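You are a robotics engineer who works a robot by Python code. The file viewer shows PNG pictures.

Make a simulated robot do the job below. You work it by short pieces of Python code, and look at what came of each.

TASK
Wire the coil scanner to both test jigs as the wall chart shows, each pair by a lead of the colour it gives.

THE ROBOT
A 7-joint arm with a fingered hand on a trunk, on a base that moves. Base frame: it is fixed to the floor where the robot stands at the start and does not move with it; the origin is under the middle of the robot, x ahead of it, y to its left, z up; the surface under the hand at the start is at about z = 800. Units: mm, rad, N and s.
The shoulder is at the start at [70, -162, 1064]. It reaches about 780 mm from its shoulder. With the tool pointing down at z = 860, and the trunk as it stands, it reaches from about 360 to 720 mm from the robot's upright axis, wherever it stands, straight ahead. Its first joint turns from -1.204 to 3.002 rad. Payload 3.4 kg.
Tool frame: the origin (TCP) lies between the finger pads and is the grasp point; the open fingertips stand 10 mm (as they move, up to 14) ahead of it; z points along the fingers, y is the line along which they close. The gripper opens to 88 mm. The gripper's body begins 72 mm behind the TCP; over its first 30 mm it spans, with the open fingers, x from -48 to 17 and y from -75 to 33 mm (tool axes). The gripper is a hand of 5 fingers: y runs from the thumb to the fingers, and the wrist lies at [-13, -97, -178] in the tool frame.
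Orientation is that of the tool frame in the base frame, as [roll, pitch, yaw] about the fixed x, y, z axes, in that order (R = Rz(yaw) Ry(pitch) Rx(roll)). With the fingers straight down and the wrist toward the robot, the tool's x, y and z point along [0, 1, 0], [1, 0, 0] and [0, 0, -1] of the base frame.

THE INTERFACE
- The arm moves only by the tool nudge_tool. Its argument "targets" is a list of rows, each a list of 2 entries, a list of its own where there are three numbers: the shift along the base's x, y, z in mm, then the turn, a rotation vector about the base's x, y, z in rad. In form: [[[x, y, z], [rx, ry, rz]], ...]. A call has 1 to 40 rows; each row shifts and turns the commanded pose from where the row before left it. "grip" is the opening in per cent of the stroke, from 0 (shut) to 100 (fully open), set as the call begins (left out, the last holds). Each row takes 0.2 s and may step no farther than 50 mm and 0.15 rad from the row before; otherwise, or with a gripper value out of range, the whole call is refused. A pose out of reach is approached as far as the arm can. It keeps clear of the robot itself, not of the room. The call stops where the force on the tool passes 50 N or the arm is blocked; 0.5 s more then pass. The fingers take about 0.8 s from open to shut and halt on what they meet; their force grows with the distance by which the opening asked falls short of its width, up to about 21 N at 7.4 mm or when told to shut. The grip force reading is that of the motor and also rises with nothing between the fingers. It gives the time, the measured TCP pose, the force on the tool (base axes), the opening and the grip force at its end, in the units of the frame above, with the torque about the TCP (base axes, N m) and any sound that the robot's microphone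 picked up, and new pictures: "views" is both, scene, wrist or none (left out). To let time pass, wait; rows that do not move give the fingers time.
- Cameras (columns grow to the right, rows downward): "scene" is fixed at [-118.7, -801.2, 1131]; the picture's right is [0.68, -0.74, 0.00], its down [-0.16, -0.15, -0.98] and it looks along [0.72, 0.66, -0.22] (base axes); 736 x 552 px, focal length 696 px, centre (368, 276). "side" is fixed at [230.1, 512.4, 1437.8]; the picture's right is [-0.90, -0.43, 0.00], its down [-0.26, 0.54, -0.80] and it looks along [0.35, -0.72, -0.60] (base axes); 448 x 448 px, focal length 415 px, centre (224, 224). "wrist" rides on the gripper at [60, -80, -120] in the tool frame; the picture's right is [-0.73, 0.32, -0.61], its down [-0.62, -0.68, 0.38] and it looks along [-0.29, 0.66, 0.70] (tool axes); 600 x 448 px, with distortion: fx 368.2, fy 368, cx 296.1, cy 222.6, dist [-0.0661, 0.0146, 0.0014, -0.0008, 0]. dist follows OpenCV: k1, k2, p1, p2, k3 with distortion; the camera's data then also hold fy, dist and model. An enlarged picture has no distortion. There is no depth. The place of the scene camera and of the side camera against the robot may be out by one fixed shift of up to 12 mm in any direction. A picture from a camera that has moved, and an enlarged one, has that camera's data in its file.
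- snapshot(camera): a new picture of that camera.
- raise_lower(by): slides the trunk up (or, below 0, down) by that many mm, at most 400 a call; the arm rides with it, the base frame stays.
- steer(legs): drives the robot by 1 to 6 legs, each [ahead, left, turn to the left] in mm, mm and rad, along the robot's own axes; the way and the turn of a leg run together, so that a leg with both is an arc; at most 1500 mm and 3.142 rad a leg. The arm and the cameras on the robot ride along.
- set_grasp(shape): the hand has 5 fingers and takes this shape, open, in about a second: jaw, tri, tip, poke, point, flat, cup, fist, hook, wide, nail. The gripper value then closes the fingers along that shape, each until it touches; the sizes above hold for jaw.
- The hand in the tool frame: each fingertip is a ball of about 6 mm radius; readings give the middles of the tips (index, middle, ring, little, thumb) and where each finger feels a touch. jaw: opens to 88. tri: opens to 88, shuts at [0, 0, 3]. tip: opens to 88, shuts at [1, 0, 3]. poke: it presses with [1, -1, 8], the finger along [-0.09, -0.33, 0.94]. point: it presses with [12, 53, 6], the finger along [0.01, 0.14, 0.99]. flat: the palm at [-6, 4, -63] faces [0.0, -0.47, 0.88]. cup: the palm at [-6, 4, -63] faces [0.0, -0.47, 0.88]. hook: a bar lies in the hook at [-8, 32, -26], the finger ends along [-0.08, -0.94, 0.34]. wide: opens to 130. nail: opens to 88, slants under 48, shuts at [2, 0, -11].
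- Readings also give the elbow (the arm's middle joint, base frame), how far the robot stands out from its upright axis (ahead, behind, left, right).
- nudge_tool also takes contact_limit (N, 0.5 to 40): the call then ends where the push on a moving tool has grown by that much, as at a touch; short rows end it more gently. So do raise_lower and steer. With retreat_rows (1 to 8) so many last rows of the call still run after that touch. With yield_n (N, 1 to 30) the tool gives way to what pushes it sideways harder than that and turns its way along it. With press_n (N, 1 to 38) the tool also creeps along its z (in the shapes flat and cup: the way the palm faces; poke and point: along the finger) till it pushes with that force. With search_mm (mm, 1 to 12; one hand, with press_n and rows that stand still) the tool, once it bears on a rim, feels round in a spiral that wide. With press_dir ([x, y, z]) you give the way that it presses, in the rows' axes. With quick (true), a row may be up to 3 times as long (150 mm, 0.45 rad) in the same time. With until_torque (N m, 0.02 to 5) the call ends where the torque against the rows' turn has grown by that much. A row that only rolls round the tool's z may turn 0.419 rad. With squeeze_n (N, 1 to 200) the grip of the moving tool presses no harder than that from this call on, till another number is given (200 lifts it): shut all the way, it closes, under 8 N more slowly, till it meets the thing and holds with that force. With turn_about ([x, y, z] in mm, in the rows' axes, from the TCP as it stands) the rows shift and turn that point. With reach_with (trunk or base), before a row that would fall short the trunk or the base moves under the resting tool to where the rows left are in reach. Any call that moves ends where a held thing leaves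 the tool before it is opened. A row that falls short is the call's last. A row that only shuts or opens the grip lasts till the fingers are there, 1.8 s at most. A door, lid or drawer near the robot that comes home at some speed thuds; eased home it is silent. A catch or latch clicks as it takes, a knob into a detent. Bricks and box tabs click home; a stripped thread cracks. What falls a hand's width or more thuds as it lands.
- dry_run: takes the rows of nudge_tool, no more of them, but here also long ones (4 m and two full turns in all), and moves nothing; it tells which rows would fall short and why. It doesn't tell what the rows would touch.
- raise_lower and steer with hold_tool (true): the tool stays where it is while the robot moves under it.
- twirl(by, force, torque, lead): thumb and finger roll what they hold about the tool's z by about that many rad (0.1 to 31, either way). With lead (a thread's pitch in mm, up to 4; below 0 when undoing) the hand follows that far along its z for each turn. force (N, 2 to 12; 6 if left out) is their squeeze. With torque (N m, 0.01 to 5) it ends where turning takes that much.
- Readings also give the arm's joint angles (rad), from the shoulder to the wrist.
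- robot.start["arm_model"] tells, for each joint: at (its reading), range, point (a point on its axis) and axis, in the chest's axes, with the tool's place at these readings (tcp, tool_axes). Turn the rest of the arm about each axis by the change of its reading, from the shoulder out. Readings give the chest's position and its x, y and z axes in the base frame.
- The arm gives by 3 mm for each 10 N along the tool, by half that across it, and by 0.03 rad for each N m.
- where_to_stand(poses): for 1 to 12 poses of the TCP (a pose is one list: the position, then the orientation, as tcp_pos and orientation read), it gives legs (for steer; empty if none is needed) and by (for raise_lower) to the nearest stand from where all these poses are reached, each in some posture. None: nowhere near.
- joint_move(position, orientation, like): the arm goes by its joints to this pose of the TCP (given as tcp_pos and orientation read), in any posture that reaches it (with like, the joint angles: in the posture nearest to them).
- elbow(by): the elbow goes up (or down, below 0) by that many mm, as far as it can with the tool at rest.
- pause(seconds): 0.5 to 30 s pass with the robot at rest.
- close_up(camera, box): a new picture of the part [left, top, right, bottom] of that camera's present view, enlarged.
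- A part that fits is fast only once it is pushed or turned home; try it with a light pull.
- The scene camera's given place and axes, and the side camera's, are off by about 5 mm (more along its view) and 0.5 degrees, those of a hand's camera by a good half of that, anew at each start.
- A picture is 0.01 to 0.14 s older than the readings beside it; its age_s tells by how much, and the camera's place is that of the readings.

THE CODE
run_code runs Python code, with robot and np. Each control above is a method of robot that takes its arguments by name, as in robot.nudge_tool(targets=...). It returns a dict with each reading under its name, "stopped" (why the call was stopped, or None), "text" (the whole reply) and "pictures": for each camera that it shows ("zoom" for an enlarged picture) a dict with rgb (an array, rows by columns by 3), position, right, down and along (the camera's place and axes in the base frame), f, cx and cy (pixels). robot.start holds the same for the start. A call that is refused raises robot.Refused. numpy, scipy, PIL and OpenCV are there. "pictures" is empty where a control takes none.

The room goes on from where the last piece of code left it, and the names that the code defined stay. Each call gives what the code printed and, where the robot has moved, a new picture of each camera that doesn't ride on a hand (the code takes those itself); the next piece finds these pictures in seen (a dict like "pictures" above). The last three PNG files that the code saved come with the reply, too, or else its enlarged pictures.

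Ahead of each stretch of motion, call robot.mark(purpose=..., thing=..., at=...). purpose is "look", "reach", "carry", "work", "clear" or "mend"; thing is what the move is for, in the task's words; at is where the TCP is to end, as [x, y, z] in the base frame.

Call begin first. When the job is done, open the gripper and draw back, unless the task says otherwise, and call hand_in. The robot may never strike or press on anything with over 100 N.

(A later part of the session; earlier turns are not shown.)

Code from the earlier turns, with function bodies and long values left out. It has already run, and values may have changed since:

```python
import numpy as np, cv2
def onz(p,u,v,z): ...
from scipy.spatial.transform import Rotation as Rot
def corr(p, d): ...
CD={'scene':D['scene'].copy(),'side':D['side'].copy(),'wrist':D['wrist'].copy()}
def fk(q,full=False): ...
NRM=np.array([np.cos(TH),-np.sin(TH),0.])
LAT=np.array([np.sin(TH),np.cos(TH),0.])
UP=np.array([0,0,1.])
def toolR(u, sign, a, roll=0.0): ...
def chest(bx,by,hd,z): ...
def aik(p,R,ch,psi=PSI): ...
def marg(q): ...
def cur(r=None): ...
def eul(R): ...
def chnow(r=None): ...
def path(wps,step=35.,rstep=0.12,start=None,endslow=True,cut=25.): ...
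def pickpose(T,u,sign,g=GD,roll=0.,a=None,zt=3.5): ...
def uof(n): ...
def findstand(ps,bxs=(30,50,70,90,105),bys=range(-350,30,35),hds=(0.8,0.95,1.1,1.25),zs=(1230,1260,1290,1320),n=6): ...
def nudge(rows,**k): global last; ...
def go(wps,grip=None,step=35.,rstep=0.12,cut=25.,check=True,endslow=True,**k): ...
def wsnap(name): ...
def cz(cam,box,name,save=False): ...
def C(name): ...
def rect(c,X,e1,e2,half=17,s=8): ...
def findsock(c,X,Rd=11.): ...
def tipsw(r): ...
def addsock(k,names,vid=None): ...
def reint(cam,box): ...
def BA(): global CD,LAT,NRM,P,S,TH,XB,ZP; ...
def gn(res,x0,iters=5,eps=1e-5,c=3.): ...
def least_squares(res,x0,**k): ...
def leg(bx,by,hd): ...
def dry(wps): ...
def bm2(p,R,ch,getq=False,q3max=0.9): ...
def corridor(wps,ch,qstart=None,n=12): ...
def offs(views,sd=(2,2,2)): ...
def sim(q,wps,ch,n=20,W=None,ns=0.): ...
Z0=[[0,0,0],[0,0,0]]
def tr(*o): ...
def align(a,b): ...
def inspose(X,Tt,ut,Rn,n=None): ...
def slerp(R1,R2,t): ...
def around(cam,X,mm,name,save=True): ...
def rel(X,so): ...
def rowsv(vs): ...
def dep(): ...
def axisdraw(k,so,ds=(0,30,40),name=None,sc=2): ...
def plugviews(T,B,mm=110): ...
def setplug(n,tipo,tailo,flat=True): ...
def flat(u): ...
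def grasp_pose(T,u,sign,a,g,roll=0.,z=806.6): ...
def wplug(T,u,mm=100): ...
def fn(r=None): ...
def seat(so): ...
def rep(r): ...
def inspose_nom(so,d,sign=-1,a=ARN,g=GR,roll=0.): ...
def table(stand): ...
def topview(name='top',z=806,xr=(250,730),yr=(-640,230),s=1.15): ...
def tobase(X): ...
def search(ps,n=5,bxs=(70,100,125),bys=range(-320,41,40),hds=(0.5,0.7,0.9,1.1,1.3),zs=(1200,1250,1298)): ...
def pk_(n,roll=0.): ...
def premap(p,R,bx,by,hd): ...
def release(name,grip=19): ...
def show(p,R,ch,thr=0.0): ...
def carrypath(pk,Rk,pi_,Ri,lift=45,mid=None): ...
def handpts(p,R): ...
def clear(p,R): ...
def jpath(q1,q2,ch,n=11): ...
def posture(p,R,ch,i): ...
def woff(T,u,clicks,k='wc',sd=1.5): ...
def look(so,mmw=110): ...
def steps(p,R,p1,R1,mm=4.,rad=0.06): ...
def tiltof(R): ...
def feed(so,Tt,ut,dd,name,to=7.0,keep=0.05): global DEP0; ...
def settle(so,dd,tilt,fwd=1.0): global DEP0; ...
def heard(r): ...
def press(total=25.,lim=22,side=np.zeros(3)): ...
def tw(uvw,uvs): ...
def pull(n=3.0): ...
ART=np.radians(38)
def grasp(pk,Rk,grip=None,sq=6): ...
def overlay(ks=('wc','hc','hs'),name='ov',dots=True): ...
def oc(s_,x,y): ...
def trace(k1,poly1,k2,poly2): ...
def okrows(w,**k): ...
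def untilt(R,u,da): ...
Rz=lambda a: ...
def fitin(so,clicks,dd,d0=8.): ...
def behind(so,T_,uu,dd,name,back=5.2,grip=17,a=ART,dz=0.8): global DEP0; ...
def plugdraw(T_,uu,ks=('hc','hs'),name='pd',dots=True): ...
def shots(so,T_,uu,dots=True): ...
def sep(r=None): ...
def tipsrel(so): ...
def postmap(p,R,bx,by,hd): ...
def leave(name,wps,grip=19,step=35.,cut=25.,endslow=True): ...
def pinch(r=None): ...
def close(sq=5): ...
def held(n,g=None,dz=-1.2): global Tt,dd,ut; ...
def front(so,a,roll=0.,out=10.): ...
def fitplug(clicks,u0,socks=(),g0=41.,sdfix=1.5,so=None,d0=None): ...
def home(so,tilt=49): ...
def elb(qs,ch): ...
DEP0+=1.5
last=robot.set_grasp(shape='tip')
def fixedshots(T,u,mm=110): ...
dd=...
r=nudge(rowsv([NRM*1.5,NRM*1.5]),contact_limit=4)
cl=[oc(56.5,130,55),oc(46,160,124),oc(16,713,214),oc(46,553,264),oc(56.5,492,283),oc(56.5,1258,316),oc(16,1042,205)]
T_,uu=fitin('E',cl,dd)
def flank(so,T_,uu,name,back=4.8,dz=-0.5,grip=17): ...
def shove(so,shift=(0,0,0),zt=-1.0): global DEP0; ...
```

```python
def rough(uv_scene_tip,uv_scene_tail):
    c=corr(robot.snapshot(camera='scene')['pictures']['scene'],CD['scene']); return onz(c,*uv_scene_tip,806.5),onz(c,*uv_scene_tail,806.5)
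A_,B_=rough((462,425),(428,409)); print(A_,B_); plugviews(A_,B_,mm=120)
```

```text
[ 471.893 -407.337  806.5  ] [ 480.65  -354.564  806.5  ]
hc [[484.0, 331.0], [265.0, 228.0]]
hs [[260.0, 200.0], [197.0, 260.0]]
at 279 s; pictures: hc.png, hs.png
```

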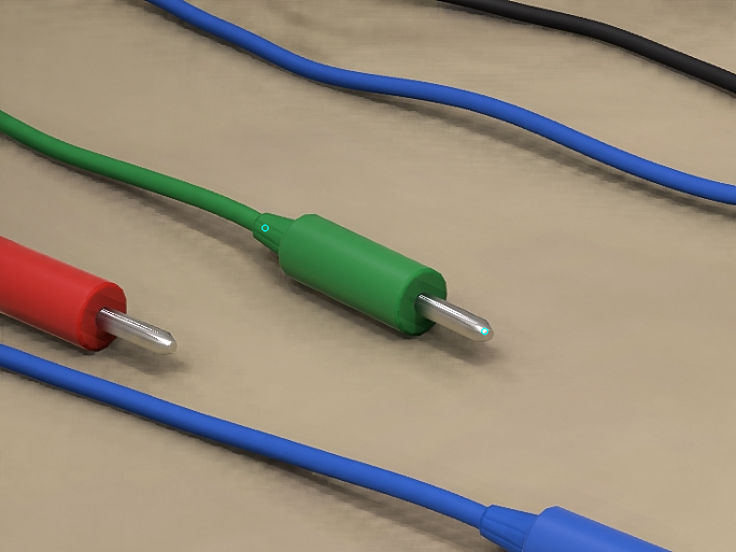

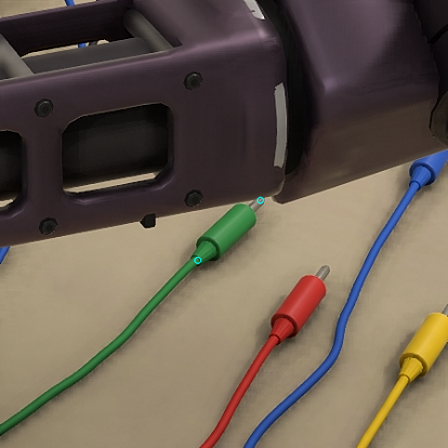

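```python
T,u=setplug('G1R',[('hc',(493,335)),('hs',(263,198))],[('hc',(257,224)),('hs',(196,260))]); u=flat(u); print(u)
pk,Rk=grasp_pose(T,u,-1,ART,41,0,807.3); print(pk,pk+Rk@[60,-80,-120])
p,R=cur(); p4,R4_=inspose_nom('4',-10,a=ART,g=41); p5,_=inspose_nom('4',18,a=ART,g=41)
w=[(p-NRM*6+UP*16,R),(p-NRM*50+UP*42-LAT*25,slerp(R,Rk,0.08)),(pk+[20,70,62],slerp(R,untilt(Rk,u,0.1),0.85)),(pk+[0,4,34],untilt(Rk,u,0.04)),(pk+[0,0,16],Rk)]
w3=[(pk,Rk),(pk+[0,0,14],Rk),(pk+[4,15,48],slerp(Rk,R4_,0.22)),(p4-NRM*50+UP*20-LAT*20,slerp(Rk,R4_,0.88)),(p4,R4_),(p5,R4_)]
print(last['joint angles']); qs=sim(last['joint angles'],w+w3,chnow()); print(np.c_[qs[::20].round(2),elb(qs[::20],chnow()).round(0)]); print(okrows(w+w3[:1]),okrows(w+w3,step=48,rstep=0.145))
```

```text
G1R [ 471.3 -409.4  806.5] [0.1 0.1] [ 480.6 -353.1  807. ] [0.3 0.3] len 57.0
[-0.163 -0.987  0.   ]
[ 478.173 -367.271  809.787] [ 419.006 -234.685  867.409]
[-0.436, 0.302, 0.681, 1.707, -2.519, 0.648, 2.063]
[[  -0.44    0.3     0.68    1.71   -2.52    0.65    2.06  350.   -242.   1020.  ]
 [  -0.45    0.29    0.7     1.79   -2.54    0.71    2.1   344.   -246.   1020.  ]
 [  -0.48    0.08    0.77    2.06   -2.75    0.85    2.22  281.   -245.   1010.  ]
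 [  -0.34   -0.48    1.48    2.21   -3.21    0.93    2.83  134.   -175.   1021.  ]
 [  -0.28   -0.43    1.63    2.03   -3.35    0.89    2.96  150.   -169.   1012.  ]
 [  -0.25   -0.42    1.63    1.95   -3.43    0.81    2.98  155.   -161.   1008.  ]
 [  -0.24   -0.41    1.64    1.88   -3.46    0.75    3.    159.   -158.   1006.  ]
 [  -0.25   -0.42    1.63    1.94   -3.43    0.8     2.98  156.   -161.   1008.  ]
 [  -0.55   -0.5     1.42    2.08   -3.08    0.69    2.77  113.   -223.   1048.  ]
 [  -1.08    0.14    0.72    1.95   -2.49    0.27    2.36  264.   -380.   1130.  ]
 [  -1.17    0.55    0.52    1.69   -2.32   -0.04    2.39  380.   -379.   1170.  ]
 [  -1.18    0.66    0.48    1.59   -2.28   -0.1     2.45  411.   -369.   1180.  ]]
False False
at 279 s; pictures: scene, side
```

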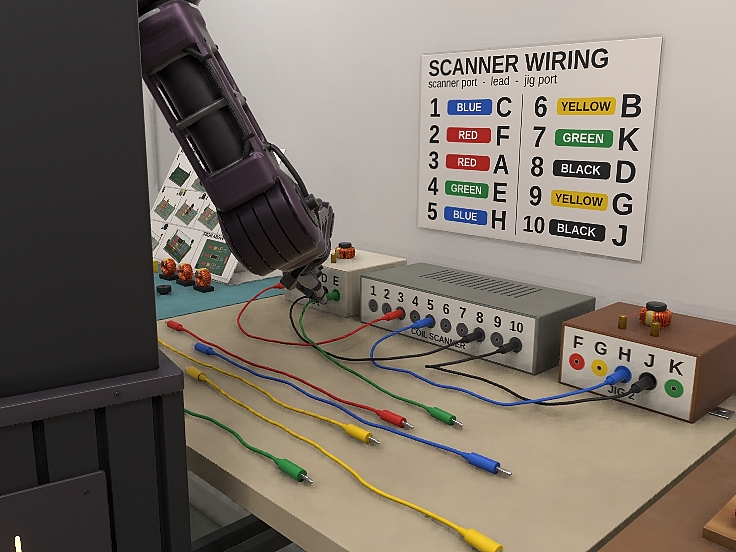

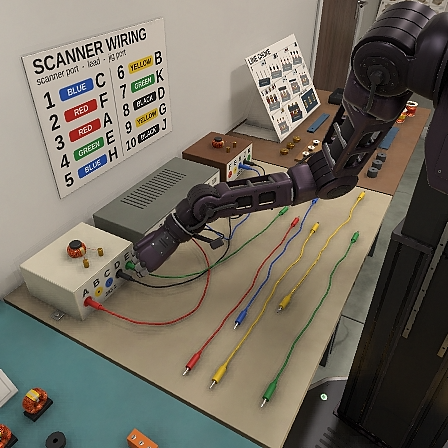

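```python
def showall(p,R,ch,thr=0.05,st=3):
    Q,el=aik(p,R,ch)
    if Q is None: print('out of reach');return
    for b in (0,1):
        m=marg(Q[b])
        for i in range(0,72,st):
            if m[i]>thr and el[i,2]>950: print('  ',b,i,Q[b,i].round(2),round(m[i],2),el[i].round(0))
print('here'); showall(pk,Rk,chnow())
print('other'); showall(pk,Rk,chest(90,-240,0.95,1296))
print('E now'); showall(*cur(),chnow())
```

```text
here
   0 3 [ 0.12 -0.31  2.08  1.88 -0.09 -0.67 -0.75] 0.09 [208. -76. 991.]
   0 6 [ 0.28 -0.2   2.29  1.88  0.07 -0.67 -1.11] 0.2 [250. -40. 992.]
   0 9 [ 0.42 -0.06  2.49  1.88  0.22 -0.7  -1.47] 0.08 [ 298.  -14. 1000.]
   0 33 [-0.31  1.27 -1.55  1.88  0.24 -1.35  2.77] 0.06 [ 539. -225. 1178.]
   0 54 [-1.1   0.1   0.49  1.88 -0.37 -1.22  1.19] 0.05 [ 245. -379. 1130.]
   0 57 [-0.99 -0.07  0.67  1.88 -0.42 -1.14  0.96] 0.16 [ 204. -352. 1104.]
   0 60 [-0.85 -0.21  0.86  1.88 -0.44 -1.04  0.73] 0.19 [ 173. -316. 1077.]
   0 63 [-0.69 -0.32  1.08  1.88 -0.44 -0.94  0.49] 0.08 [ 154. -271. 1051.]
   1 54 [-1.1   0.1   0.49  1.88  2.77  1.22 -1.95] 0.05 [ 245. -379. 1130.]
   1 57 [-0.99 -0.07  0.67  1.88  2.73  1.14 -2.18] 0.14 [ 204. -352. 1104.]
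   1 60 [-0.85 -0.21  0.86  1.88  2.7   1.04 -2.41] 0.16 [ 173. -316. 1077.]
   1 63 [-0.69 -0.32  1.08  1.88  2.7   0.94 -2.65] 0.08 [ 154. -271. 1051.]
other
   0 63 [-0.48 -0.16  0.52  1.96 -0.78 -1.26  0.54] 0.15 [ 162. -352. 1012.]
   0 66 [-0.36 -0.33  0.71  1.96 -0.84 -1.1   0.36] 0.07 [ 145. -298. 1009.]
   1 63 [-0.48 -0.16  0.52  1.96  2.36  1.26 -2.61] 0.15 [ 162. -352. 1012.]
   1 66 [-0.36 -0.33  0.71  1.96  2.3   1.09 -2.78] 0.07 [ 145. -298. 1009.]
E now
   0 30 [ 0.44  1.45 -1.69  1.71 -0.67 -0.8   1.69] 0.61 [ 571. -171. 1231.]
   0 33 [-0.57  1.36 -0.51  1.71 -0.64 -0.68  1.45] 0.59 [ 554. -214. 1211.]
   0 36 [-0.76  1.18 -0.13  1.71 -0.54 -0.56  1.14] 0.39 [ 530. -250. 1185.]
   0 39 [-0.77  1.    0.07  1.71 -0.35 -0.46  0.75] 0.38 [ 499. -275. 1153.]
   0 42 [-0.73  0.82  0.22  1.71 -0.06 -0.42  0.26] 0.42 [ 463. -288. 1120.]
   0 45 [-0.66  0.65  0.36  1.71  0.25 -0.44 -0.25] 0.49 [ 426. -288. 1085.]
   0 48 [-0.57  0.48  0.5   1.71  0.48 -0.52 -0.68] 0.58 [ 389. -275. 1053.]
   0 51 [-0.46  0.33  0.65  1.71  0.61 -0.63 -1.02] 0.69 [ 355. -249. 1025.]
   0 54 [-0.34  0.19  0.81  1.71  0.66 -0.75 -1.29] 0.59 [ 327. -213. 1003.]
   0 57 [-0.19  0.08  0.98  1.71  0.66 -0.88 -1.52] 0.48 [ 306. -170.  989.]
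   0 60 [-0.03 -0.01  1.16  1.71  0.63 -1.01 -1.72] 0.39 [ 294. -121.  983.]
   0 63 [ 0.14 -0.07  1.35  1.71  0.57 -1.13 -1.92] 0.28 [291. -70. 986.]
   0 66 [ 0.32 -0.09  1.56  1.71  0.49 -1.24 -2.12] 0.18 [299. -21. 998.]
   0 69 [ 0.5  -0.07  1.76  1.71  0.39 -1.33 -2.32] 0.09 [ 315.   22. 1018.]
   1 30 [ 0.44  1.45 -1.69  1.71  2.48  0.8  -1.45] 0.39 [ 571. -171. 1231.]
   1 33 [-0.57  1.36 -0.51  1.71  2.51  0.67 -1.7 ] 0.36 [ 554. -214. 1211.]
   1 36 [-0.76  1.18 -0.13  1.71  2.6   0.56 -2.  ] 0.26 [ 530. -250. 1185.]
   1 39 [-0.77  1.    0.07  1.71  2.79  0.46 -2.39] 0.07 [ 499. -275. 1153.]
   1 48 [-0.57  0.48  0.5   1.71 -2.66  0.52  2.46] 0.2 [ 389. -275. 1053.]
   1 51 [-0.46  0.33  0.65  1.71 -2.53  0.63  2.12] 0.33 [ 355. -249. 1025.]
   1 54 [-0.34  0.19  0.81  1.71 -2.48  0.75  1.85] 0.38 [ 327. -213. 1003.]
   1 57 [-0.19  0.08  0.98  1.71 -2.48  0.88  1.63] 0.38 [ 306. -170.  989.]
   1 60 [-0.03 -0.01  1.16  1.71 -2.51  1.01  1.42] 0.35 [ 294. -121.  983.]
   1 63 [ 0.14 -0.07  1.35  1.71 -2.57  1.13  1.22] 0.28 [291. -70. 986.]
   1 66 [ 0.32 -0.09  1.56  1.71 -2.65  1.24  1.02] 0.18 [299. -21. 998.]
   1 69 [ 0.5  -0.07  1.76  1.71 -2.75  1.33  0.82] 0.09 [ 315.   22. 1018.]
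at 279 s; pictures: none, as the robot has not moved
```

```python
def plen(w,start=None):
    p0,R0_=start or cur(); L=0
    for p2,R2 in w: L+=max(np.linalg.norm(p2-p0),290*np.linalg.norm(Rot.from_matrix(R2@R0_.T).as_rotvec())); p0,R0_=p2,R2
    return L
rng=np.random.default_rng(1); p,R=cur(); res_=[]
import time; t0=time.time()
for i in range(260):
    t=rng.uniform(0,0.35); rv=rng.normal(0,0.17,3); mid=(np.array([rng.uniform(540,600),rng.uniform(-220,-60),rng.uniform(875,915)]),Rot.from_rotvec(rv).as_matrix()@slerp(R,Rk,t))
    w=[(p-NRM*6+UP*16,R),(p-NRM*42+UP*42-LAT*15,R),mid,(pk+[14,40,55],slerp(R,untilt(Rk,u,0.06),0.9)),(pk+[0,0,16],Rk)]
    qs=sim(last['joint angles'],w+[(pk,Rk)],chnow(),n=8)
    res_.append((marg(qs).min(),np.abs(np.diff(qs,axis=0)).sum(),plen(w),qs[-1],w))
res_.sort(key=lambda t:-min(t[0],0.02)*20+t[1]*0.1)
print(time.time()-t0)
for r_ in res_[:8]: print(round(r_[0],2),round(r_[1],1),round(r_[2]),r_[3].round(2),okrows(r_[4]+[(pk,Rk)]),r_[4][2][0].round(0),Rot.from_matrix(r_[4][2][1]@R.T).as_rotvec().round(2))
```

```text
19.88297152519226
-0.06 12.1 868 [-0.96 -0.11  0.72  1.88 -0.43 -1.11  0.9 ] False [ 578. -111.  883.] [ 0.27 -0.05  0.5 ]
-0.35 13.9 722 [ 0.14 -0.3   2.1   1.88 -3.21  0.67  2.35] False [ 586. -152.  913.] [ 0.46 -0.39 -0.14]
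-0.35 13.7 662 [ 0.13 -0.3   2.1   1.88 -3.21  0.67  2.36] False [ 592. -157.  903.] [ 0.38 -0.1  -0.22]
-0.41 8.9 666 [ 0.06 -0.34  2.    1.88 -3.28  0.68  2.51] False [ 545. -170.  904.] [ 0.18 -0.46 -0.34]
-0.42 8.2 652 [ 0.05 -0.34  1.99  1.88 -3.28  0.68  2.53] False [ 591. -196.  877.] [ 0.12 -0.42 -0.41]
-0.44 7.4 645 [ 0.02 -0.36  1.96  1.88 -3.3   0.68  2.58] False [ 585. -112.  893.] [ 0.22 -0.43 -0.43]
-0.43 10.6 650 [ 0.04 -0.35  1.97  1.88 -3.29  0.68  2.55] False [ 567. -152.  881.] [ 0.48 -0.18 -0.41]
-0.45 7.4 633 [ 0.   -0.36  1.93  1.88 -3.32  0.69  2.61] False [ 564. -148.  899.] [ 0.31 -0.36 -0.55]
at 279 s; pictures: scene, side
```

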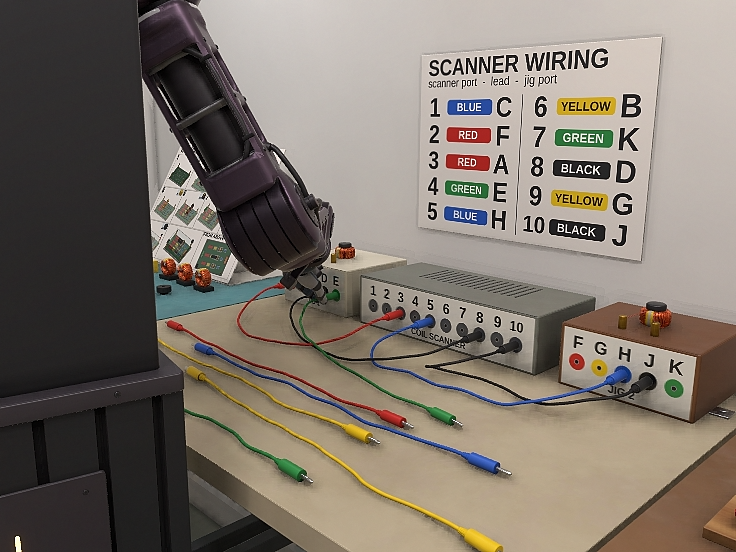

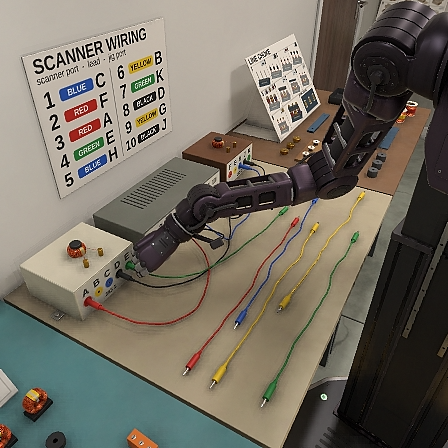

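```python
def fkw(q_,ch): p_,R_=fk(np.array(q_)); return ch[1]@p_+ch[0],ch[1]@R_
def jpath(qa,qb,ch,n=14):
    out=[]
    for t in np.linspace(0,1,n):
        p_,R_=fkw(np.array(qa)*(1-t)+t*np.array(qb),ch); out.append(np.r_[p_,handpts(p_,R_)[:,2].min(),clear(p_,R_)])
    return np.array(out)
ch=chnow()
for up,back in ((70,60),(100,70)):
  w1=[(p-NRM*6+UP*16,R),(p-NRM*back+UP*up-LAT*20,R)]
  qa=sim(last['joint angles'],w1,ch)[-1]; print('qa',qa.round(2),okrows(w1))
  for hz in (60,90):
    hov=(pk+[5,20,hz],untilt(Rk,u,0.05)); Q,el=aik(*hov,ch); m=marg(Q[0]); idx=[i for i in range(50,66) if m[i]>0.05]
    for i in idx[::3]:
        J=jpath(qa,Q[0,i],ch); print(up,hz,i,Q[0,i].round(2),round(m[i],2),'minz',J[:,3].min().round(0),'clear',J[:,4].min().round(0),'maxx',J[:,0].max().round(0))
print(J.round(0))
```

```text
qa [-0.57  0.16  0.76  2.15 -2.62  0.89  2.19] True
70 60 58 [-1.06 -0.09  0.74  2.15 -0.28 -1.26  0.85] 0.09 minz 872.0 clear 72.0 maxx 631.0
70 60 61 [-0.91 -0.24  0.92  2.15 -0.29 -1.19  0.6 ] 0.17 minz 872.0 clear 72.0 maxx 640.0
70 60 64 [-0.72 -0.35  1.13  2.15 -0.28 -1.12  0.35] 0.06 minz 872.0 clear 72.0 maxx 652.0
70 90 58 [-1.08 -0.13  0.82  2.25 -0.22 -1.31  0.77] 0.07 minz 902.0 clear 102.0 maxx 633.0
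70 90 61 [-0.91 -0.26  0.99  2.25 -0.23 -1.25  0.51] 0.14 minz 902.0 clear 102.0 maxx 642.0
qa [-0.58  0.16  0.79  2.27 -2.62  0.99  2.25] True
100 60 58 [-1.06 -0.09  0.74  2.15 -0.28 -1.26  0.85] 0.09 minz 872.0 clear 72.0 maxx 628.0
100 60 61 [-0.91 -0.24  0.92  2.15 -0.29 -1.19  0.6 ] 0.17 minz 872.0 clear 72.0 maxx 638.0
100 60 64 [-0.72 -0.35  1.13  2.15 -0.28 -1.12  0.35] 0.06 minz 872.0 clear 72.0 maxx 648.0
100 90 58 [-1.08 -0.13  0.82  2.25 -0.22 -1.31  0.77] 0.07 minz 902.0 clear 102.0 maxx 629.0
100 90 61 [-0.91 -0.26  0.99  2.25 -0.23 -1.25  0.51] 0.14 minz 902.0 clear 102.0 maxx 639.0
[[ 588.   -7.  936.  938.  125.]
 [ 581.   13.  953.  952.  138.]
 [ 580.   24.  976.  969.  151.]
 [ 584.   24. 1002.  973.  163.]
 [ 594.   10. 1027.  980.  173.]
 [ 609.  -16. 1047.  987.  177.]
 [ 623.  -53. 1057.  992.  177.]
 [ 635.  -99. 1057.  994.  171.]
 [ 639. -151. 1044.  993.  161.]
 [ 633. -203. 1022.  985.  146.]
 [ 614. -252.  992.  973.  131.]
 [ 582. -294.  959.  952.  120.]
 [ 537. -327.  926.  925.  125.]
 [ 483. -347.  900.  902.  102.]]
at 279 s; pictures: scene, side
```

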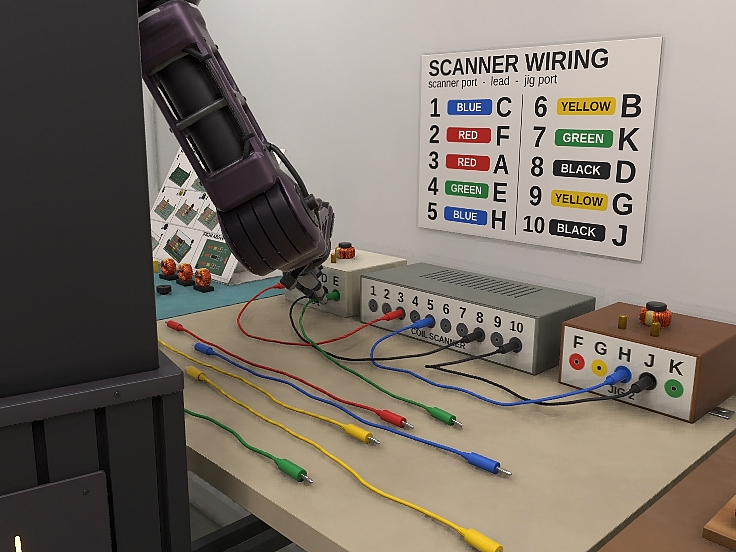

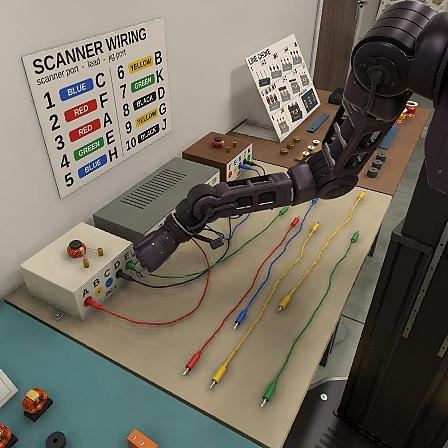

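```python
def jmove(p1,R1,like):
    global last
    last=robot.joint_move(position=np.round(p1,1).tolist(),orientation=Rot.from_matrix(R1).as_euler('xyz').round(4).tolist(),like=np.round(like,3).tolist()); rep(last); print(last['joint angles'],last['elbow'])
w1=[(p-NRM*6+UP*16,R),(p-NRM*58+UP*66-LAT*20,R)]
leave('green lead plug in jig 1 socket E',w1,grip=18)
hov=(pk+[5,15,58],untilt(Rk,u,0.04)); Q,el=aik(*hov,chnow()); J=jpath(last['joint angles'],Q[0,60],chnow()); print(J[:,4].min(),J[:,0].max())
robot.mark(purpose='reach',thing='green lead, right plug',at=pk.round(1).tolist())
jmove(*hov,Q[0,60])
r=go([(pk+[0,0,16],Rk)],grip=19); rep(r)
seat('E'); wplug(T,u); fixedshots(T,u)
```

```text
err [-1.3  0.3  2.2]
t 281.1 stop  tcp [598.6, -7.9, 904.2] F [0.4, -0.9, -0.3] mean None gap 17.0 gf 0.1 []
   tips [-0.5, 14.4, 3.8] [-0.2, -15.0, 2.0] touch None z [901.5 902.7]
69.85649623054792 638.6286505564249
Traceback (most recent call last):
  File "code182", line 8, in <module>
    jmove(*hov,Q[0,60])
    ~~~~~^^^^^^^^^^^^^^
  File "code182", line 3, in jmove
    last=robot.joint_move(position=np.round(p1,1).tolist(),orientation=Rot.from_matrix(R1).as_euler('xyz').round(4).tolist(),like=np.round(like,3).tolist()); rep(last); print(last['joint angles'],last['elbow'])
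Refused: it found no way there; nothing moved
at 281 s; pictures: scene, side
```

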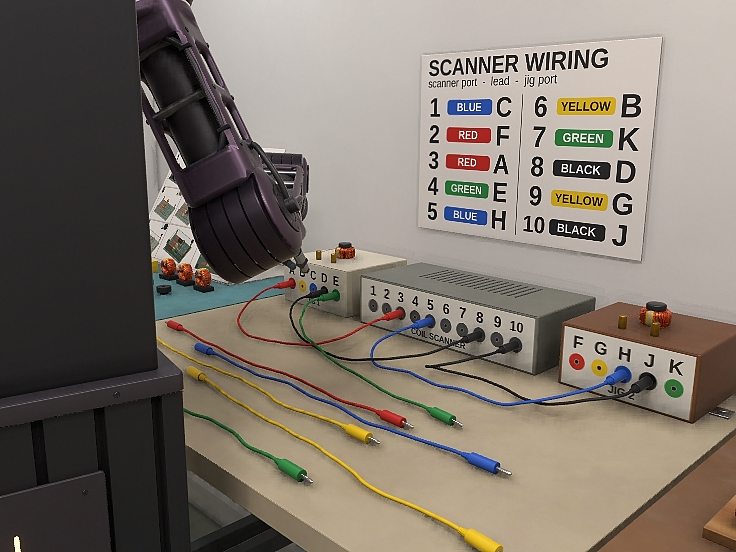

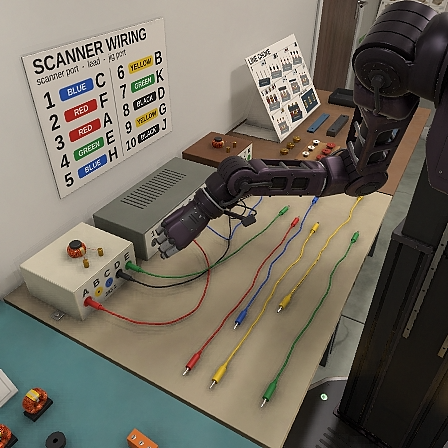

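```python
p,R=cur(); print(last['joint angles'],last['elbow'])
print(dry([hov])); print(dry([(pk,Rk)]))
J=jpath(last['joint angles'],Q[0,60],chnow()); a_=J[0,:3];b_=J[-1,:3]; e_=(b_-a_)/np.linalg.norm(b_-a_); print(np.linalg.norm(np.cross(J[:,:3]-a_,e_),axis=1).round(0))
showall(*hov,chnow(),0.02,2)
print(robot.where_to_stand(poses=[np.r_[pk,Rot.from_matrix(Rk).as_euler('xyz')].round(3).tolist()])['text'])
```

```text
[-0.56, 0.155, 0.763, 2.129, -2.609, 0.88, 2.175] [294.8, -271.7, 1028.2]
would fall short: row 1 (row 1: the arm would meet the robot's body; short by 321.0 mm and 1.466 rad; another posture of the arm reaches the last pose; with reach_with the robot looks for a place from which the rows are in reach)
fingertips at the last pose, as now bent (base frame): [[497.0, -357.0, 864.0], [484.0, -335.0, 903.0], [480.0, -341.0, 917.0], [478.0, -345.0, 926.0], [469.0, -352.0, 864.0]]
would fall short: row 1 (row 1: the arm would meet the robot's body; short by 346.0 mm and 1.484 rad; another posture of the arm reaches the last pose; with reach_with the robot looks for a place from which the rows are in reach)
fingertips at the last pose, as now bent (base frame): [[492.0, -372.0, 806.0], [479.0, -348.0, 844.0], [475.0, -354.0, 858.0], [474.0, -358.0, 868.0], [464.0, -367.0, 806.0]]
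[  0.  17.  35.  54.  74.  93. 110. 122. 127. 123. 108.  82.  45.   0.]
   0 2 [ 0.06 -0.35  1.97  2.12 -0.1  -0.93 -0.63] 0.05 [192. -89. 994.]
   0 4 [ 0.19 -0.29  2.12  2.12 -0.05 -0.92 -0.83] 0.12 [219. -59. 993.]
   0 6 [ 0.3  -0.2   2.25  2.12  0.01 -0.91 -1.04] 0.2 [249. -32. 995.]
   0 8 [ 0.41 -0.11  2.37  2.12  0.07 -0.92 -1.24] 0.19 [ 283.  -11. 1002.]
   0 10 [ 0.5  -0.    2.48  2.12  0.13 -0.94 -1.44] 0.09 [ 319.    5. 1012.]
   0 32 [ 0.2   1.43 -2.13  2.12  0.21 -1.38  2.92] 0.04 [ 561. -196. 1224.]
   0 58 [-1.04 -0.11  0.77  2.12 -0.29 -1.24  0.81] 0.11 [ 189. -359. 1119.]
   0 60 [-0.93 -0.2   0.89  2.12 -0.29 -1.19  0.65] 0.2 [ 168. -333. 1096.]
   0 62 [-0.82 -0.29  1.02  2.12 -0.29 -1.15  0.48] 0.12 [ 153. -303. 1075.]
   0 64 [-0.69 -0.35  1.17  2.12 -0.28 -1.1   0.31] 0.05 [ 144. -269. 1054.]
legs: []
by: 0.0
at 281 s; pictures: scene, side
```

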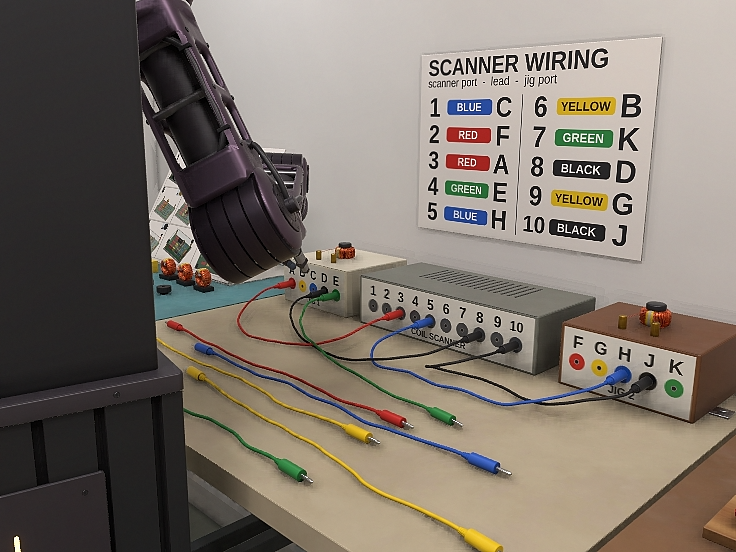

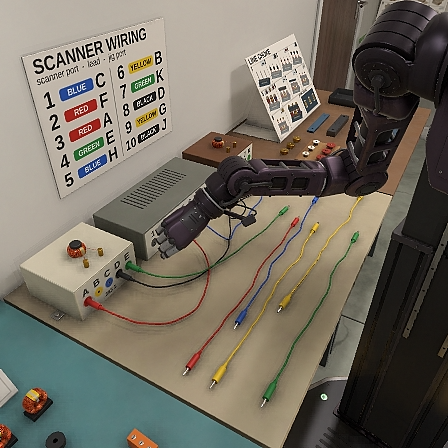

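```python
def bmh(p,R,ch,getq=False):
    Q,el=aik(p,R,ch)
    if Q is None: return (-0.2+el/100,None) if getq else -0.2+el/100
    Q=Q[0]; m=np.minimum(marg(Q),(el[:,2]-(ch[0][2]-170))/150); m=np.minimum(m,0.3-Q[:,2]); i=m.argmax()
    return (m[i],Q[i]) if getq else m[i]
ur=np.array([-0.1,-1,0]); ul=np.array([0.05,1,0])
Rp={'G1R':(471,-409),'R2R':(431,-373),'B2R':(450,-400),'Y1R':(420,-290),'Y2R':(312,-578),'G2R':(278,-378)}
Lp={'R2L':(467,167),'B2L':(430,39),'Y1L':(414,170),'Y2L':(369,-36),'G2L':(325,163)}
for st in [(94,-141,1.313,1296),(90,-240,0.95,1296),(90,-140,0.95,1296),(70,-100,0.7,1296),(30,-140,0.95,1296),(30,-140,1.3,1296),(94,-141,1.313,1380),(90,-240,0.95,1380)]:
    ch=chest(*st); print(st)
    for a_ in (38,25,15):
        print('  ',a_,{n:round(float(bmh(*grasp_pose(np.r_[v,806.5],ur,-1,np.radians(a_),41),ch)),2) for n,v in Rp.items()},{n:round(float(bmh(*grasp_pose(np.r_[v,806.5],ul,-1,np.radians(a_),41),ch)),2) for n,v in Lp.items()})
    print('   ins',{n:round(float(min(bmh(*inspose_nom(n,d,a=ART),ch) for d in (-10,18))),2) for n in ['B','C','1','2','4','6','7','9','F','G','K']})
```

```text
(94, -141, 1.313, 1296)
   38 {'G1R': 0.07, 'R2R': 0.02, 'B2R': -0.0, 'Y1R': -0.08, 'Y2R': 0.04, 'G2R': -0.06} {'R2L': 0.23, 'B2L': 0.38, 'Y1L': 0.34, 'Y2L': 0.51, 'G2L': 0.32}
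   25 {'G1R': 0.12, 'R2R': -0.02, 'B2R': 0.06, 'Y1R': 0.02, 'Y2R': -0.01, 'G2R': -0.09} {'R2L': 0.32, 'B2L': 0.36, 'Y1L': 0.35, 'Y2L': 0.54, 'G2L': 0.36}
   15 {'G1R': 0.07, 'R2R': 0.05, 'B2R': 0.01, 'Y1R': -0.0, 'Y2R': 0.07, 'G2R': -0.1} {'R2L': 0.39, 'B2L': 0.54, 'Y1L': 0.42, 'Y2L': 0.56, 'G2L': 0.38}
   ins {'B': 0.58, 'C': 0.61, '1': 0.45, '2': 0.41, '4': 0.28, '6': 0.18, '7': 0.13, '9': 0.1, 'F': -0.32, 'G': -0.53, 'K': -1.19}
(90, -240, 0.95, 1296)
   38 {'G1R': -0.1, 'R2R': -0.14, 'B2R': -0.13, 'Y1R': -0.11, 'Y2R': -0.06, 'G2R': -0.12} {'R2L': 0.05, 'B2L': 0.14, 'Y1L': 0.1, 'Y2L': 0.26, 'G2L': 0.26}
   25 {'G1R': -0.09, 'R2R': -0.17, 'B2R': -0.12, 'Y1R': -0.13, 'Y2R': -0.03, 'G2R': 0.02} {'R2L': 0.14, 'B2L': 0.33, 'Y1L': 0.19, 'Y2L': 0.36, 'G2L': 0.22}
   15 {'G1R': 0.07, 'R2R': -0.09, 'B2R': 0.02, 'Y1R': -0.15, 'Y2R': -0.01, 'G2R': 0.04} {'R2L': 0.13, 'B2L': 0.38, 'Y1L': 0.23, 'Y2L': 0.35, 'G2L': 0.28}
   ins {'B': 0.35, 'C': 0.39, '1': 0.48, '2': 0.5, '4': 0.59, '6': 0.66, '7': 0.7, '9': 0.61, 'F': 0.4, 'G': 0.35, 'K': 0.18}
(90, -140, 0.95, 1296)
   38 {'G1R': -0.01, 'R2R': -0.14, 'B2R': -0.05, 'Y1R': -0.14, 'Y2R': -0.01, 'G2R': 0.04} {'R2L': 0.12, 'B2L': 0.11, 'Y1L': 0.19, 'Y2L': 0.2, 'G2L': 0.24}
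   25 {'G1R': 0.1, 'R2R': 0.09, 'B2R': 0.06, 'Y1R': -0.19, 'Y2R': 0.06, 'G2R': -0.03} {'R2L': 0.26, 'B2L': 0.37, 'Y1L': 0.3, 'Y2L': 0.42, 'G2L': 0.31}
   15 {'G1R': 0.19, 'R2R': 0.07, 'B2R': 0.13, 'Y1R': -0.03, 'Y2R': -0.02, 'G2R': -0.02} {'R2L': 0.3, 'B2L': 0.45, 'Y1L': 0.35, 'Y2L': 0.44, 'G2L': 0.34}
   ins {'B': 0.44, 'C': 0.42, '1': 0.59, '2': 0.65, '4': 0.72, '6': 0.61, '7': 0.54, '9': 0.43, 'F': 0.23, 'G': 0.09, 'K': -0.73}
(70, -100, 0.7, 1296)
   38 {'G1R': -0.01, 'R2R': -0.14, 'B2R': -0.05, 'Y1R': -0.18, 'Y2R': 0.1, 'G2R': -0.0} {'R2L': 0.06, 'B2L': 0.09, 'Y1L': 0.11, 'Y2L': 0.11, 'G2L': 0.17}
   25 {'G1R': 0.23, 'R2R': 0.09, 'B2R': 0.2, 'Y1R': -0.17, 'Y2R': 0.17, 'G2R': 0.02} {'R2L': 0.23, 'B2L': 0.35, 'Y1L': 0.27, 'Y2L': 0.39, 'G2L': 0.3}
   15 {'G1R': 0.35, 'R2R': 0.22, 'B2R': 0.29, 'Y1R': -0.01, 'Y2R': 0.03, 'G2R': 0.05} {'R2L': 0.28, 'B2L': 0.39, 'Y1L': 0.34, 'Y2L': 0.39, 'G2L': 0.33}
   ins {'B': 0.39, 'C': 0.41, '1': 0.52, '2': 0.52, '4': 0.61, '6': 0.66, '7': 0.62, '9': 0.43, 'F': 0.1, 'G': -0.28, 'K': -0.88}
(30, -140, 0.95, 1296)
   38 {'G1R': 0.08, 'R2R': -0.05, 'B2R': 0.02, 'Y1R': -0.1, 'Y2R': 0.07, 'G2R': -0.05} {'R2L': 0.06, 'B2L': 0.07, 'Y1L': 0.11, 'Y2L': 0.11, 'G2L': 0.19}
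   25 {'G1R': 0.22, 'R2R': 0.12, 'B2R': 0.15, 'Y1R': -0.07, 'Y2R': 0.15, 'G2R': 0.02} {'R2L': 0.2, 'B2L': 0.32, 'Y1L': 0.27, 'Y2L': 0.36, 'G2L': 0.29}
   15 {'G1R': 0.36, 'R2R': 0.19, 'B2R': 0.28, 'Y1R': 0.02, 'Y2R': 0.04, 'G2R': 0.0} {'R2L': 0.23, 'B2L': 0.41, 'Y1L': 0.31, 'Y2L': 0.51, 'G2L': 0.37}
   ins {'B': 0.41, 'C': 0.45, '1': 0.56, '2': 0.61, '4': 0.67, '6': 0.6, '7': 0.5, '9': 0.34, 'F': -0.25, 'G': -0.42, 'K': -1.01}
(30, -140, 1.3, 1296)
   38 {'G1R': 0.25, 'R2R': 0.11, 'B2R': 0.17, 'Y1R': 0.02, 'Y2R': 0.13, 'G2R': -0.01} {'R2L': 0.19, 'B2L': 0.27, 'Y1L': 0.23, 'Y2L': 0.4, 'G2L': 0.41}
   25 {'G1R': 0.17, 'R2R': 0.13, 'B2R': 0.19, 'Y1R': 0.02, 'Y2R': 0.08, 'G2R': -0.09} {'R2L': 0.28, 'B2L': 0.31, 'Y1L': 0.3, 'Y2L': 0.18, 'G2L': 0.34}
   15 {'G1R': 0.18, 'R2R': 0.11, 'B2R': 0.17, 'Y1R': 0.06, 'Y2R': 0.13, 'G2R': -0.06} {'R2L': 0.34, 'B2L': 0.46, 'Y1L': 0.36, 'Y2L': 0.34, 'G2L': 0.46}
   ins {'B': 0.56, 'C': 0.59, '1': 0.63, '2': 0.58, '4': 0.43, '6': 0.3, '7': 0.26, '9': 0.16, 'F': -0.63, 'G': -0.82, 'K': -1.45}
(94, -141, 1.313, 1380)
   38 {'G1R': -0.0, 'R2R': -0.11, 'B2R': -0.04, 'Y1R': -0.27, 'Y2R': 0.03, 'G2R': -0.11} {'R2L': 0.01, 'B2L': 0.06, 'Y1L': 0.05, 'Y2L': 0.02, 'G2L': -0.01}
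   25 {'G1R': 0.15, 'R2R': 0.05, 'B2R': 0.12, 'Y1R': -0.14, 'Y2R': 0.06, 'G2R': 0.06} {'R2L': 0.1, 'B2L': 0.19, 'Y1L': 0.13, 'Y2L': 0.12, 'G2L': 0.08}
   15 {'G1R': 0.19, 'R2R': 0.14, 'B2R': 0.18, 'Y1R': -0.04, 'Y2R': 0.04, 'G2R': 0.05} {'R2L': 0.01, 'B2L': 0.2, 'Y1L': 0.04, 'Y2L': 0.17, 'G2L': 0.13}
   ins {'B': 0.2, 'C': 0.22, '1': 0.26, '2': 0.26, '4': 0.24, '6': 0.19, '7': 0.14, '9': -0.07, 'F': -0.8, 'G': -1.0, 'K': -1.62}
(90, -240, 0.95, 1380)
   38 {'G1R': -0.12, 'R2R': -0.19, 'B2R': -0.17, 'Y1R': -0.14, 'Y2R': -0.07, 'G2R': -0.31} {'R2L': -0.43, 'B2L': -0.0, 'Y1L': -0.2, 'Y2L': 0.0, 'G2L': -0.08}
   25 {'G1R': -0.04, 'R2R': -0.15, 'B2R': -0.1, 'Y1R': -0.12, 'Y2R': 0.09, 'G2R': -0.23} {'R2L': -0.5, 'B2L': 0.05, 'Y1L': -0.27, 'Y2L': 0.07, 'G2L': -0.07}
   15 {'G1R': 0.02, 'R2R': -0.13, 'B2R': -0.05, 'Y1R': -0.13, 'Y2R': 0.13, 'G2R': -0.16} {'R2L': -0.62, 'B2L': -0.02, 'Y1L': -0.4, 'Y2L': 0.05, 'G2L': -0.08}
   ins {'B': -0.23, 'C': -0.04, '1': 0.17, '2': 0.19, '4': 0.22, '6': 0.24, '7': 0.26, '9': 0.25, 'F': 0.12, 'G': 0.02, 'K': -0.52}
at 281 s; pictures: none, as the robot has not moved
```

```python
def bms(p,R,ch,getq=False,fam=None):
    Q,el=aik(p,R,ch)
    if Q is None: return (-0.2+el/100,None) if getq else -0.2+el/100
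    Q=Q[0]; e=(el-ch[0])@ch[1]
    m=np.minimum(marg(Q),(el[:,2]-940)/150); m=np.minimum(m,np.maximum(e[:,0]-110,-e[:,1]-175)/150); m=np.minimum(m,1.3-Q[:,2])
    if fam=='hi': m=np.minimum(m,-0.5-Q[:,2])
    if fam=='lo': m=np.minimum(m,Q[:,2]+0.5)
    i=m.argmax(); return (m[i],Q[i]) if getq else m[i]
Rp={'G1R':(471,-409),'R2R':(431,-373),'B2R':(414,-502),'Y1R':(378,-371),'Y2R':(312,-578),'G2R':(278,-378)}
PS={}
for n,v in Rp.items():
    for a_ in (38,20): PS[n,a_]=grasp_pose(np.r_[v,806.5],ur,-1,np.radians(a_),41)
for n,v in Lp.items():
    for a_ in (38,20): PS[n,a_]=grasp_pose(np.r_[v,806.5],ul,-1,np.radians(a_),41)
for n in ['B','C','1','2','4','6','7','9','F','G','K']: PS[n,38]=inspose_nom(n,16,a=ART)
t0=time.time(); TAB={}
for bx in (-80,-20,40,95):
  for by in (-380,-300,-220,-140,-60):
    if min(np.hypot(bx-331,by-150),np.hypot(bx-283,by+559))<275: continue
    for hd in (0.3,0.6,0.9,1.2):
      for zc in (1296,):
        ch=chest(bx,by,hd,zc); TAB[bx,by,hd,zc]={k:float(bms(*v,ch)) for k,v in PS.items()}
print(time.time()-t0)
def best(keys,n=4):
    o=sorted(TAB,key=lambda s:-min(max(TAB[s].get((k,a_),-9) for a_ in (38,20)) for k in keys))
    print(keys)
    for s in o[:n]: print('   ',s,[[round(TAB[s][k,a_],2) for a_ in (38,20) if (k,a_) in PS] for k in keys])
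for keys in (['G1R','4'],['R2L','2'],['R2R','F'],['R2L','2','R2R','F'],['B2R','1','B2L','C'],['Y1R','6','Y1L','B'],['Y2L','9','Y2R','G'],['G2L','7'],['G2R','K'],['G1R','4','B2R','1','B2L','C','Y1R','6','Y1L','B','R2L','2']): best(keys)
```

```text
10.567909717559814
['G1R', '4']
    (-20, -60, 0.6, 1296) [[0.44, 0.56], [0.53]]
    (40, -60, 0.6, 1296) [[0.42, 0.53], [0.9]]
    (-20, -60, 0.9, 1296) [[0.49, 0.46], [0.57]]
    (95, -60, 0.3, 1296) [[0.39, 0.48], [1.04]]
['R2L', '2']
    (95, -60, 0.9, 1296) [[0.41, 0.66], [0.88]]
    (95, -140, 0.9, 1296) [[0.48, 0.6], [0.84]]
    (95, -140, 1.2, 1296) [[0.46, 0.67], [0.59]]
    (95, -220, 1.2, 1296) [[0.5, 0.58], [0.74]]
['R2R', 'F']
    (95, -140, 0.6, 1296) [[0.13, 0.31], [0.53]]
    (40, -140, 0.6, 1296) [[0.13, 0.31], [0.35]]
    (95, -140, 0.3, 1296) [[0.1, 0.28], [0.62]]
    (40, -140, 0.3, 1296) [[0.13, 0.25], [0.32]]
['R2L', '2', 'R2R', 'F']
    (95, -140, 0.6, 1296) [[0.41, 0.47], [0.92], [0.13, 0.31], [0.53]]
    (40, -220, 1.2, 1296) [[0.32, 0.4], [0.93], [-0.01, 0.22], [0.3]]
    (95, -60, 0.3, 1296) [[0.3, 0.43], [1.06], [0.29, 0.45], [0.19]]
    (40, -140, 0.6, 1296) [[0.18, -0.22], [0.95], [0.13, 0.31], [0.35]]
['B2R', '1', 'B2L', 'C']
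    (95, -60, 0.3, 1296) [[0.5, 0.5], [1.05], [0.33, 0.54], [0.81]]
    (40, -60, 0.6, 1296) [[0.43, 0.49], [0.95], [0.22, 0.48], [0.78]]
    (95, -140, 0.3, 1296) [[0.41, 0.45], [0.98], [0.41, 0.53], [0.53]]
    (40, -140, 0.6, 1296) [[0.43, 0.39], [0.93], [0.32, 0.55], [0.56]]
['Y1R', '6', 'Y1L', 'B']
    (95, -60, 0.3, 1296) [[0.31, 0.36], [0.98], [0.47, 0.55], [0.71]]
    (95, -140, 0.3, 1296) [[0.12, 0.32], [1.04], [0.42, 0.27], [0.36]]
    (-20, -60, 0.9, 1296) [[0.32, 0.27], [0.39], [0.27, 0.47], [0.55]]
    (40, -140, 0.6, 1296) [[0.13, 0.31], [0.95], [0.4, 0.44], [0.41]]
['Y2L', '9', 'Y2R', 'G']
    (40, -220, 0.3, 1296) [[0.43, 0.55], [0.83], [0.37, 0.32], [0.58]]
    (40, -300, 0.3, 1296) [[0.44, 0.43], [0.85], [0.22, 0.36], [0.79]]
    (-20, -300, 0.6, 1296) [[0.36, 0.47], [0.7], [0.21, 0.31], [0.53]]
    (95, -140, 0.3, 1296) [[0.48, 0.63], [0.99], [0.21, 0.29], [0.52]]
['G2L', '7']
    (95, -220, 0.9, 1296) [[0.93, 0.8], [0.85]]
    (95, -140, 0.6, 1296) [[0.84, 0.7], [0.96]]
    (95, -60, 0.3, 1296) [[0.74, 0.62], [0.94]]
    (40, -220, 0.9, 1296) [[0.73, 0.72], [1.0]]
['G2R', 'K']
    (95, -220, 0.3, 1296) [[-0.06, 0.19], [0.5]]
    (95, -220, 0.6, 1296) [[-0.14, 0.11], [0.4]]
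    (95, -220, 0.9, 1296) [[-0.19, 0.07], [0.23]]
    (40, -220, 0.3, 1296) [[-0.06, 0.17], [0.06]]
['G1R', '4', 'B2R', '1', 'B2L', 'C', 'Y1R', '6', 'Y1L', 'B', 'R2L', '2']
    (95, -60, 0.3, 1296) [[0.39, 0.48], [1.04], [0.5, 0.5], [1.05], [0.33, 0.54], [0.81], [0.31, 0.36], [0.98], [0.47, 0.55], [0.71], [0.3, 0.43], [1.06]]
    (40, -60, 0.6, 1296) [[0.42, 0.53], [0.9], [0.43, 0.49], [0.95], [0.22, 0.48], [0.78], [0.3, 0.3], [0.8], [0.4, 0.57], [0.7], [0.24, 0.41], [0.94]]
    (-20, -60, 0.9, 1296) [[0.49, 0.46], [0.57], [0.42, 0.3], [0.7], [0.08, 0.33], [0.62], [0.32, 0.27], [0.39], [0.27, 0.47], [0.55], [0.09, 0.27], [0.67]]
    (95, -60, 0.6, 1296) [[0.38, 0.41], [0.97], [0.28, 0.35], [0.92], [0.35, 0.65], [0.96], [0.25, 0.15], [0.74], [0.55, 0.66], [0.94], [0.41, 0.57], [0.93]]
at 281 s; pictures: none, as the robot has not moved
```

```python
for st in [(95,-110,0.4,1296),(95,-110,0.25,1296),(80,-110,0.5,1296)]:
    ch=chest(*st); print(st,{k[0]+('' if k[1]==38 else '/20'):round(float(bms(*v,ch)),2) for k,v in PS.items()})
st=(95,-110,0.4,1296); ch=chest(*st)
for k in [('G1R',38),('4',38),('R2L',38),('2',38),('R2R',20),('F',38),('B2R',38),('C',38),('Y1L',38),('B',38),('9',38),('Y2R',38)]:
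    m,q_=bms(*PS[k],ch,True); print(k,round(m,2),q_.round(2),elb([q_],ch)[0].round(0))
p,R=cur(); print(postmap(p,R,*st[:3])[0])
w=[(pk+[5,0,50],untilt(Rk,u,0.03)),(pk+[0,0,16],Rk),(pk,Rk)]
qs=sim(last['joint angles'],w,ch); print(np.c_[qs[::20].round(2),elb(qs[::20],ch).round(0)])
wp=[premap(*x_,*st[:3]) for x_ in w]; print(okrows(wp))
```

```text
(95, -110, 0.4, 1296) {'G1R': 0.27, 'G1R/20': 0.42, 'R2R': 0.19, 'R2R/20': 0.35, 'B2R': 0.41, 'B2R/20': 0.38, 'Y1R': 0.16, 'Y1R/20': 0.34, 'Y2R': 0.18, 'Y2R/20': 0.26, 'G2R': 0.19, 'G2R/20': 0.15, 'R2L': 0.33, 'R2L/20': 0.34, 'B2L': 0.41, 'B2L/20': 0.59, 'Y1L': 0.5, 'Y1L/20': 0.51, 'Y2L': 0.42, 'Y2L/20': 0.65, 'G2L': 0.73, 'G2L/20': 0.59, 'B': 0.65, 'C': 0.76, '1': 1.03, '2': 1.0, '4': 0.99, '6': 1.02, '7': 1.05, '9': 0.89, 'F': 0.5, 'G': 0.38, 'K': -0.51}
(95, -110, 0.25, 1296) {'G1R': 0.26, 'G1R/20': 0.38, 'R2R': 0.2, 'R2R/20': 0.35, 'B2R': 0.49, 'B2R/20': 0.49, 'Y1R': 0.18, 'Y1R/20': 0.38, 'Y2R': 0.29, 'Y2R/20': 0.36, 'G2R': 0.23, 'G2R/20': 0.23, 'R2L': 0.23, 'R2L/20': -0.21, 'B2L': 0.37, 'B2L/20': 0.52, 'Y1L': 0.43, 'Y1L/20': 0.33, 'Y2L': 0.42, 'Y2L/20': 0.59, 'G2L': 0.58, 'G2L/20': 0.43, 'B': 0.45, 'C': 0.59, '1': 0.98, '2': 1.01, '4': 1.04, '6': 1.03, '7': 1.0, '9': 0.91, 'F': 0.52, 'G': 0.37, 'K': -0.5}
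(80, -110, 0.5, 1296) {'G1R': 0.29, 'G1R/20': 0.43, 'R2R': 0.19, 'R2R/20': 0.37, 'B2R': 0.39, 'B2R/20': 0.35, 'Y1R': 0.17, 'Y1R/20': 0.31, 'Y2R': 0.15, 'Y2R/20': 0.24, 'G2R': 0.17, 'G2R/20': 0.11, 'R2L': 0.32, 'R2L/20': 0.4, 'B2L': 0.38, 'B2L/20': 0.6, 'Y1L': 0.5, 'Y1L/20': 0.59, 'Y2L': 0.38, 'Y2L/20': 0.68, 'G2L': 0.78, 'G2L/20': 0.69, 'B': 0.68, 'C': 0.79, '1': 1.04, '2': 1.02, '4': 1.01, '6': 1.05, '7': 0.98, '9': 0.84, 'F': 0.44, 'G': 0.25, 'K': -0.62}
('G1R', 38) 0.27 [-0.47  0.2   0.15  1.9  -0.63 -1.14  0.45] [ 144. -334. 1014.]
('4', 38) 0.99 [ 0.66  1.04 -1.43  1.52 -0.24 -0.16  0.53] [ 424. -418. 1156.]
('R2L', 38) 0.33 [ 0.78  0.21 -1.32  0.89  1.91 -1.08 -2.66] [ 439. -179. 1082.]
('2', 38) 1.0 [ 0.76  0.91 -1.51  1.51 -0.09 -0.27  0.42] [ 445. -382. 1144.]
('R2R', 20) 0.35 [-0.66  0.27  0.12  2.08 -0.37 -1.07  0.63] [ 108. -371. 1044.]
('F', 38) 0.5 [-0.18  0.89  0.17  0.96  2.03 -0.91 -2.5 ] [ 310. -457. 1103.]
('B2R', 38) 0.41 [-0.72  0.22  0.37  1.92 -0.49 -0.89  0.45] [  88. -370. 1053.]
('C', 38) 0.76 [ 0.99  0.41 -1.72  1.16  0.08 -0.42  0.46] [ 483. -226. 1130.]
('Y1L', 38) 0.5 [ 0.77  0.28 -1.49  1.16  1.91 -0.89 -2.5 ] [ 441. -201. 1080.]
('B', 38) 0.65 [ 1.07  0.29 -1.89  1.05  0.06 -0.39  0.66] [ 488. -187. 1144.]
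('9', 38) 0.89 [-0.17  0.95 -0.18  1.36  1.92 -0.49 -2.11] [ 315. -461. 1111.]
('Y2R', 38) 0.18 [-0.97  0.1   0.58  1.84 -0.46 -0.51  0.48] [  20. -367. 1104.]
[ 508.863 -427.656  904.2  ]
[[  -0.56    0.16    0.76    2.13   -2.61    0.88    2.17  116.   -348.   1029.  ]
 [  -0.04   -0.47    0.89    2.08   -3.65    0.84    2.59  180.   -119.   1010.  ]
 [  -0.05   -0.48    0.92    1.95   -3.72    0.69    2.66  177.   -117.   1011.  ]
 [  -0.04   -0.47    0.94    1.89   -3.74    0.63    2.69  180.   -118.   1010.  ]]
False
at 281 s; pictures: scene, side
```

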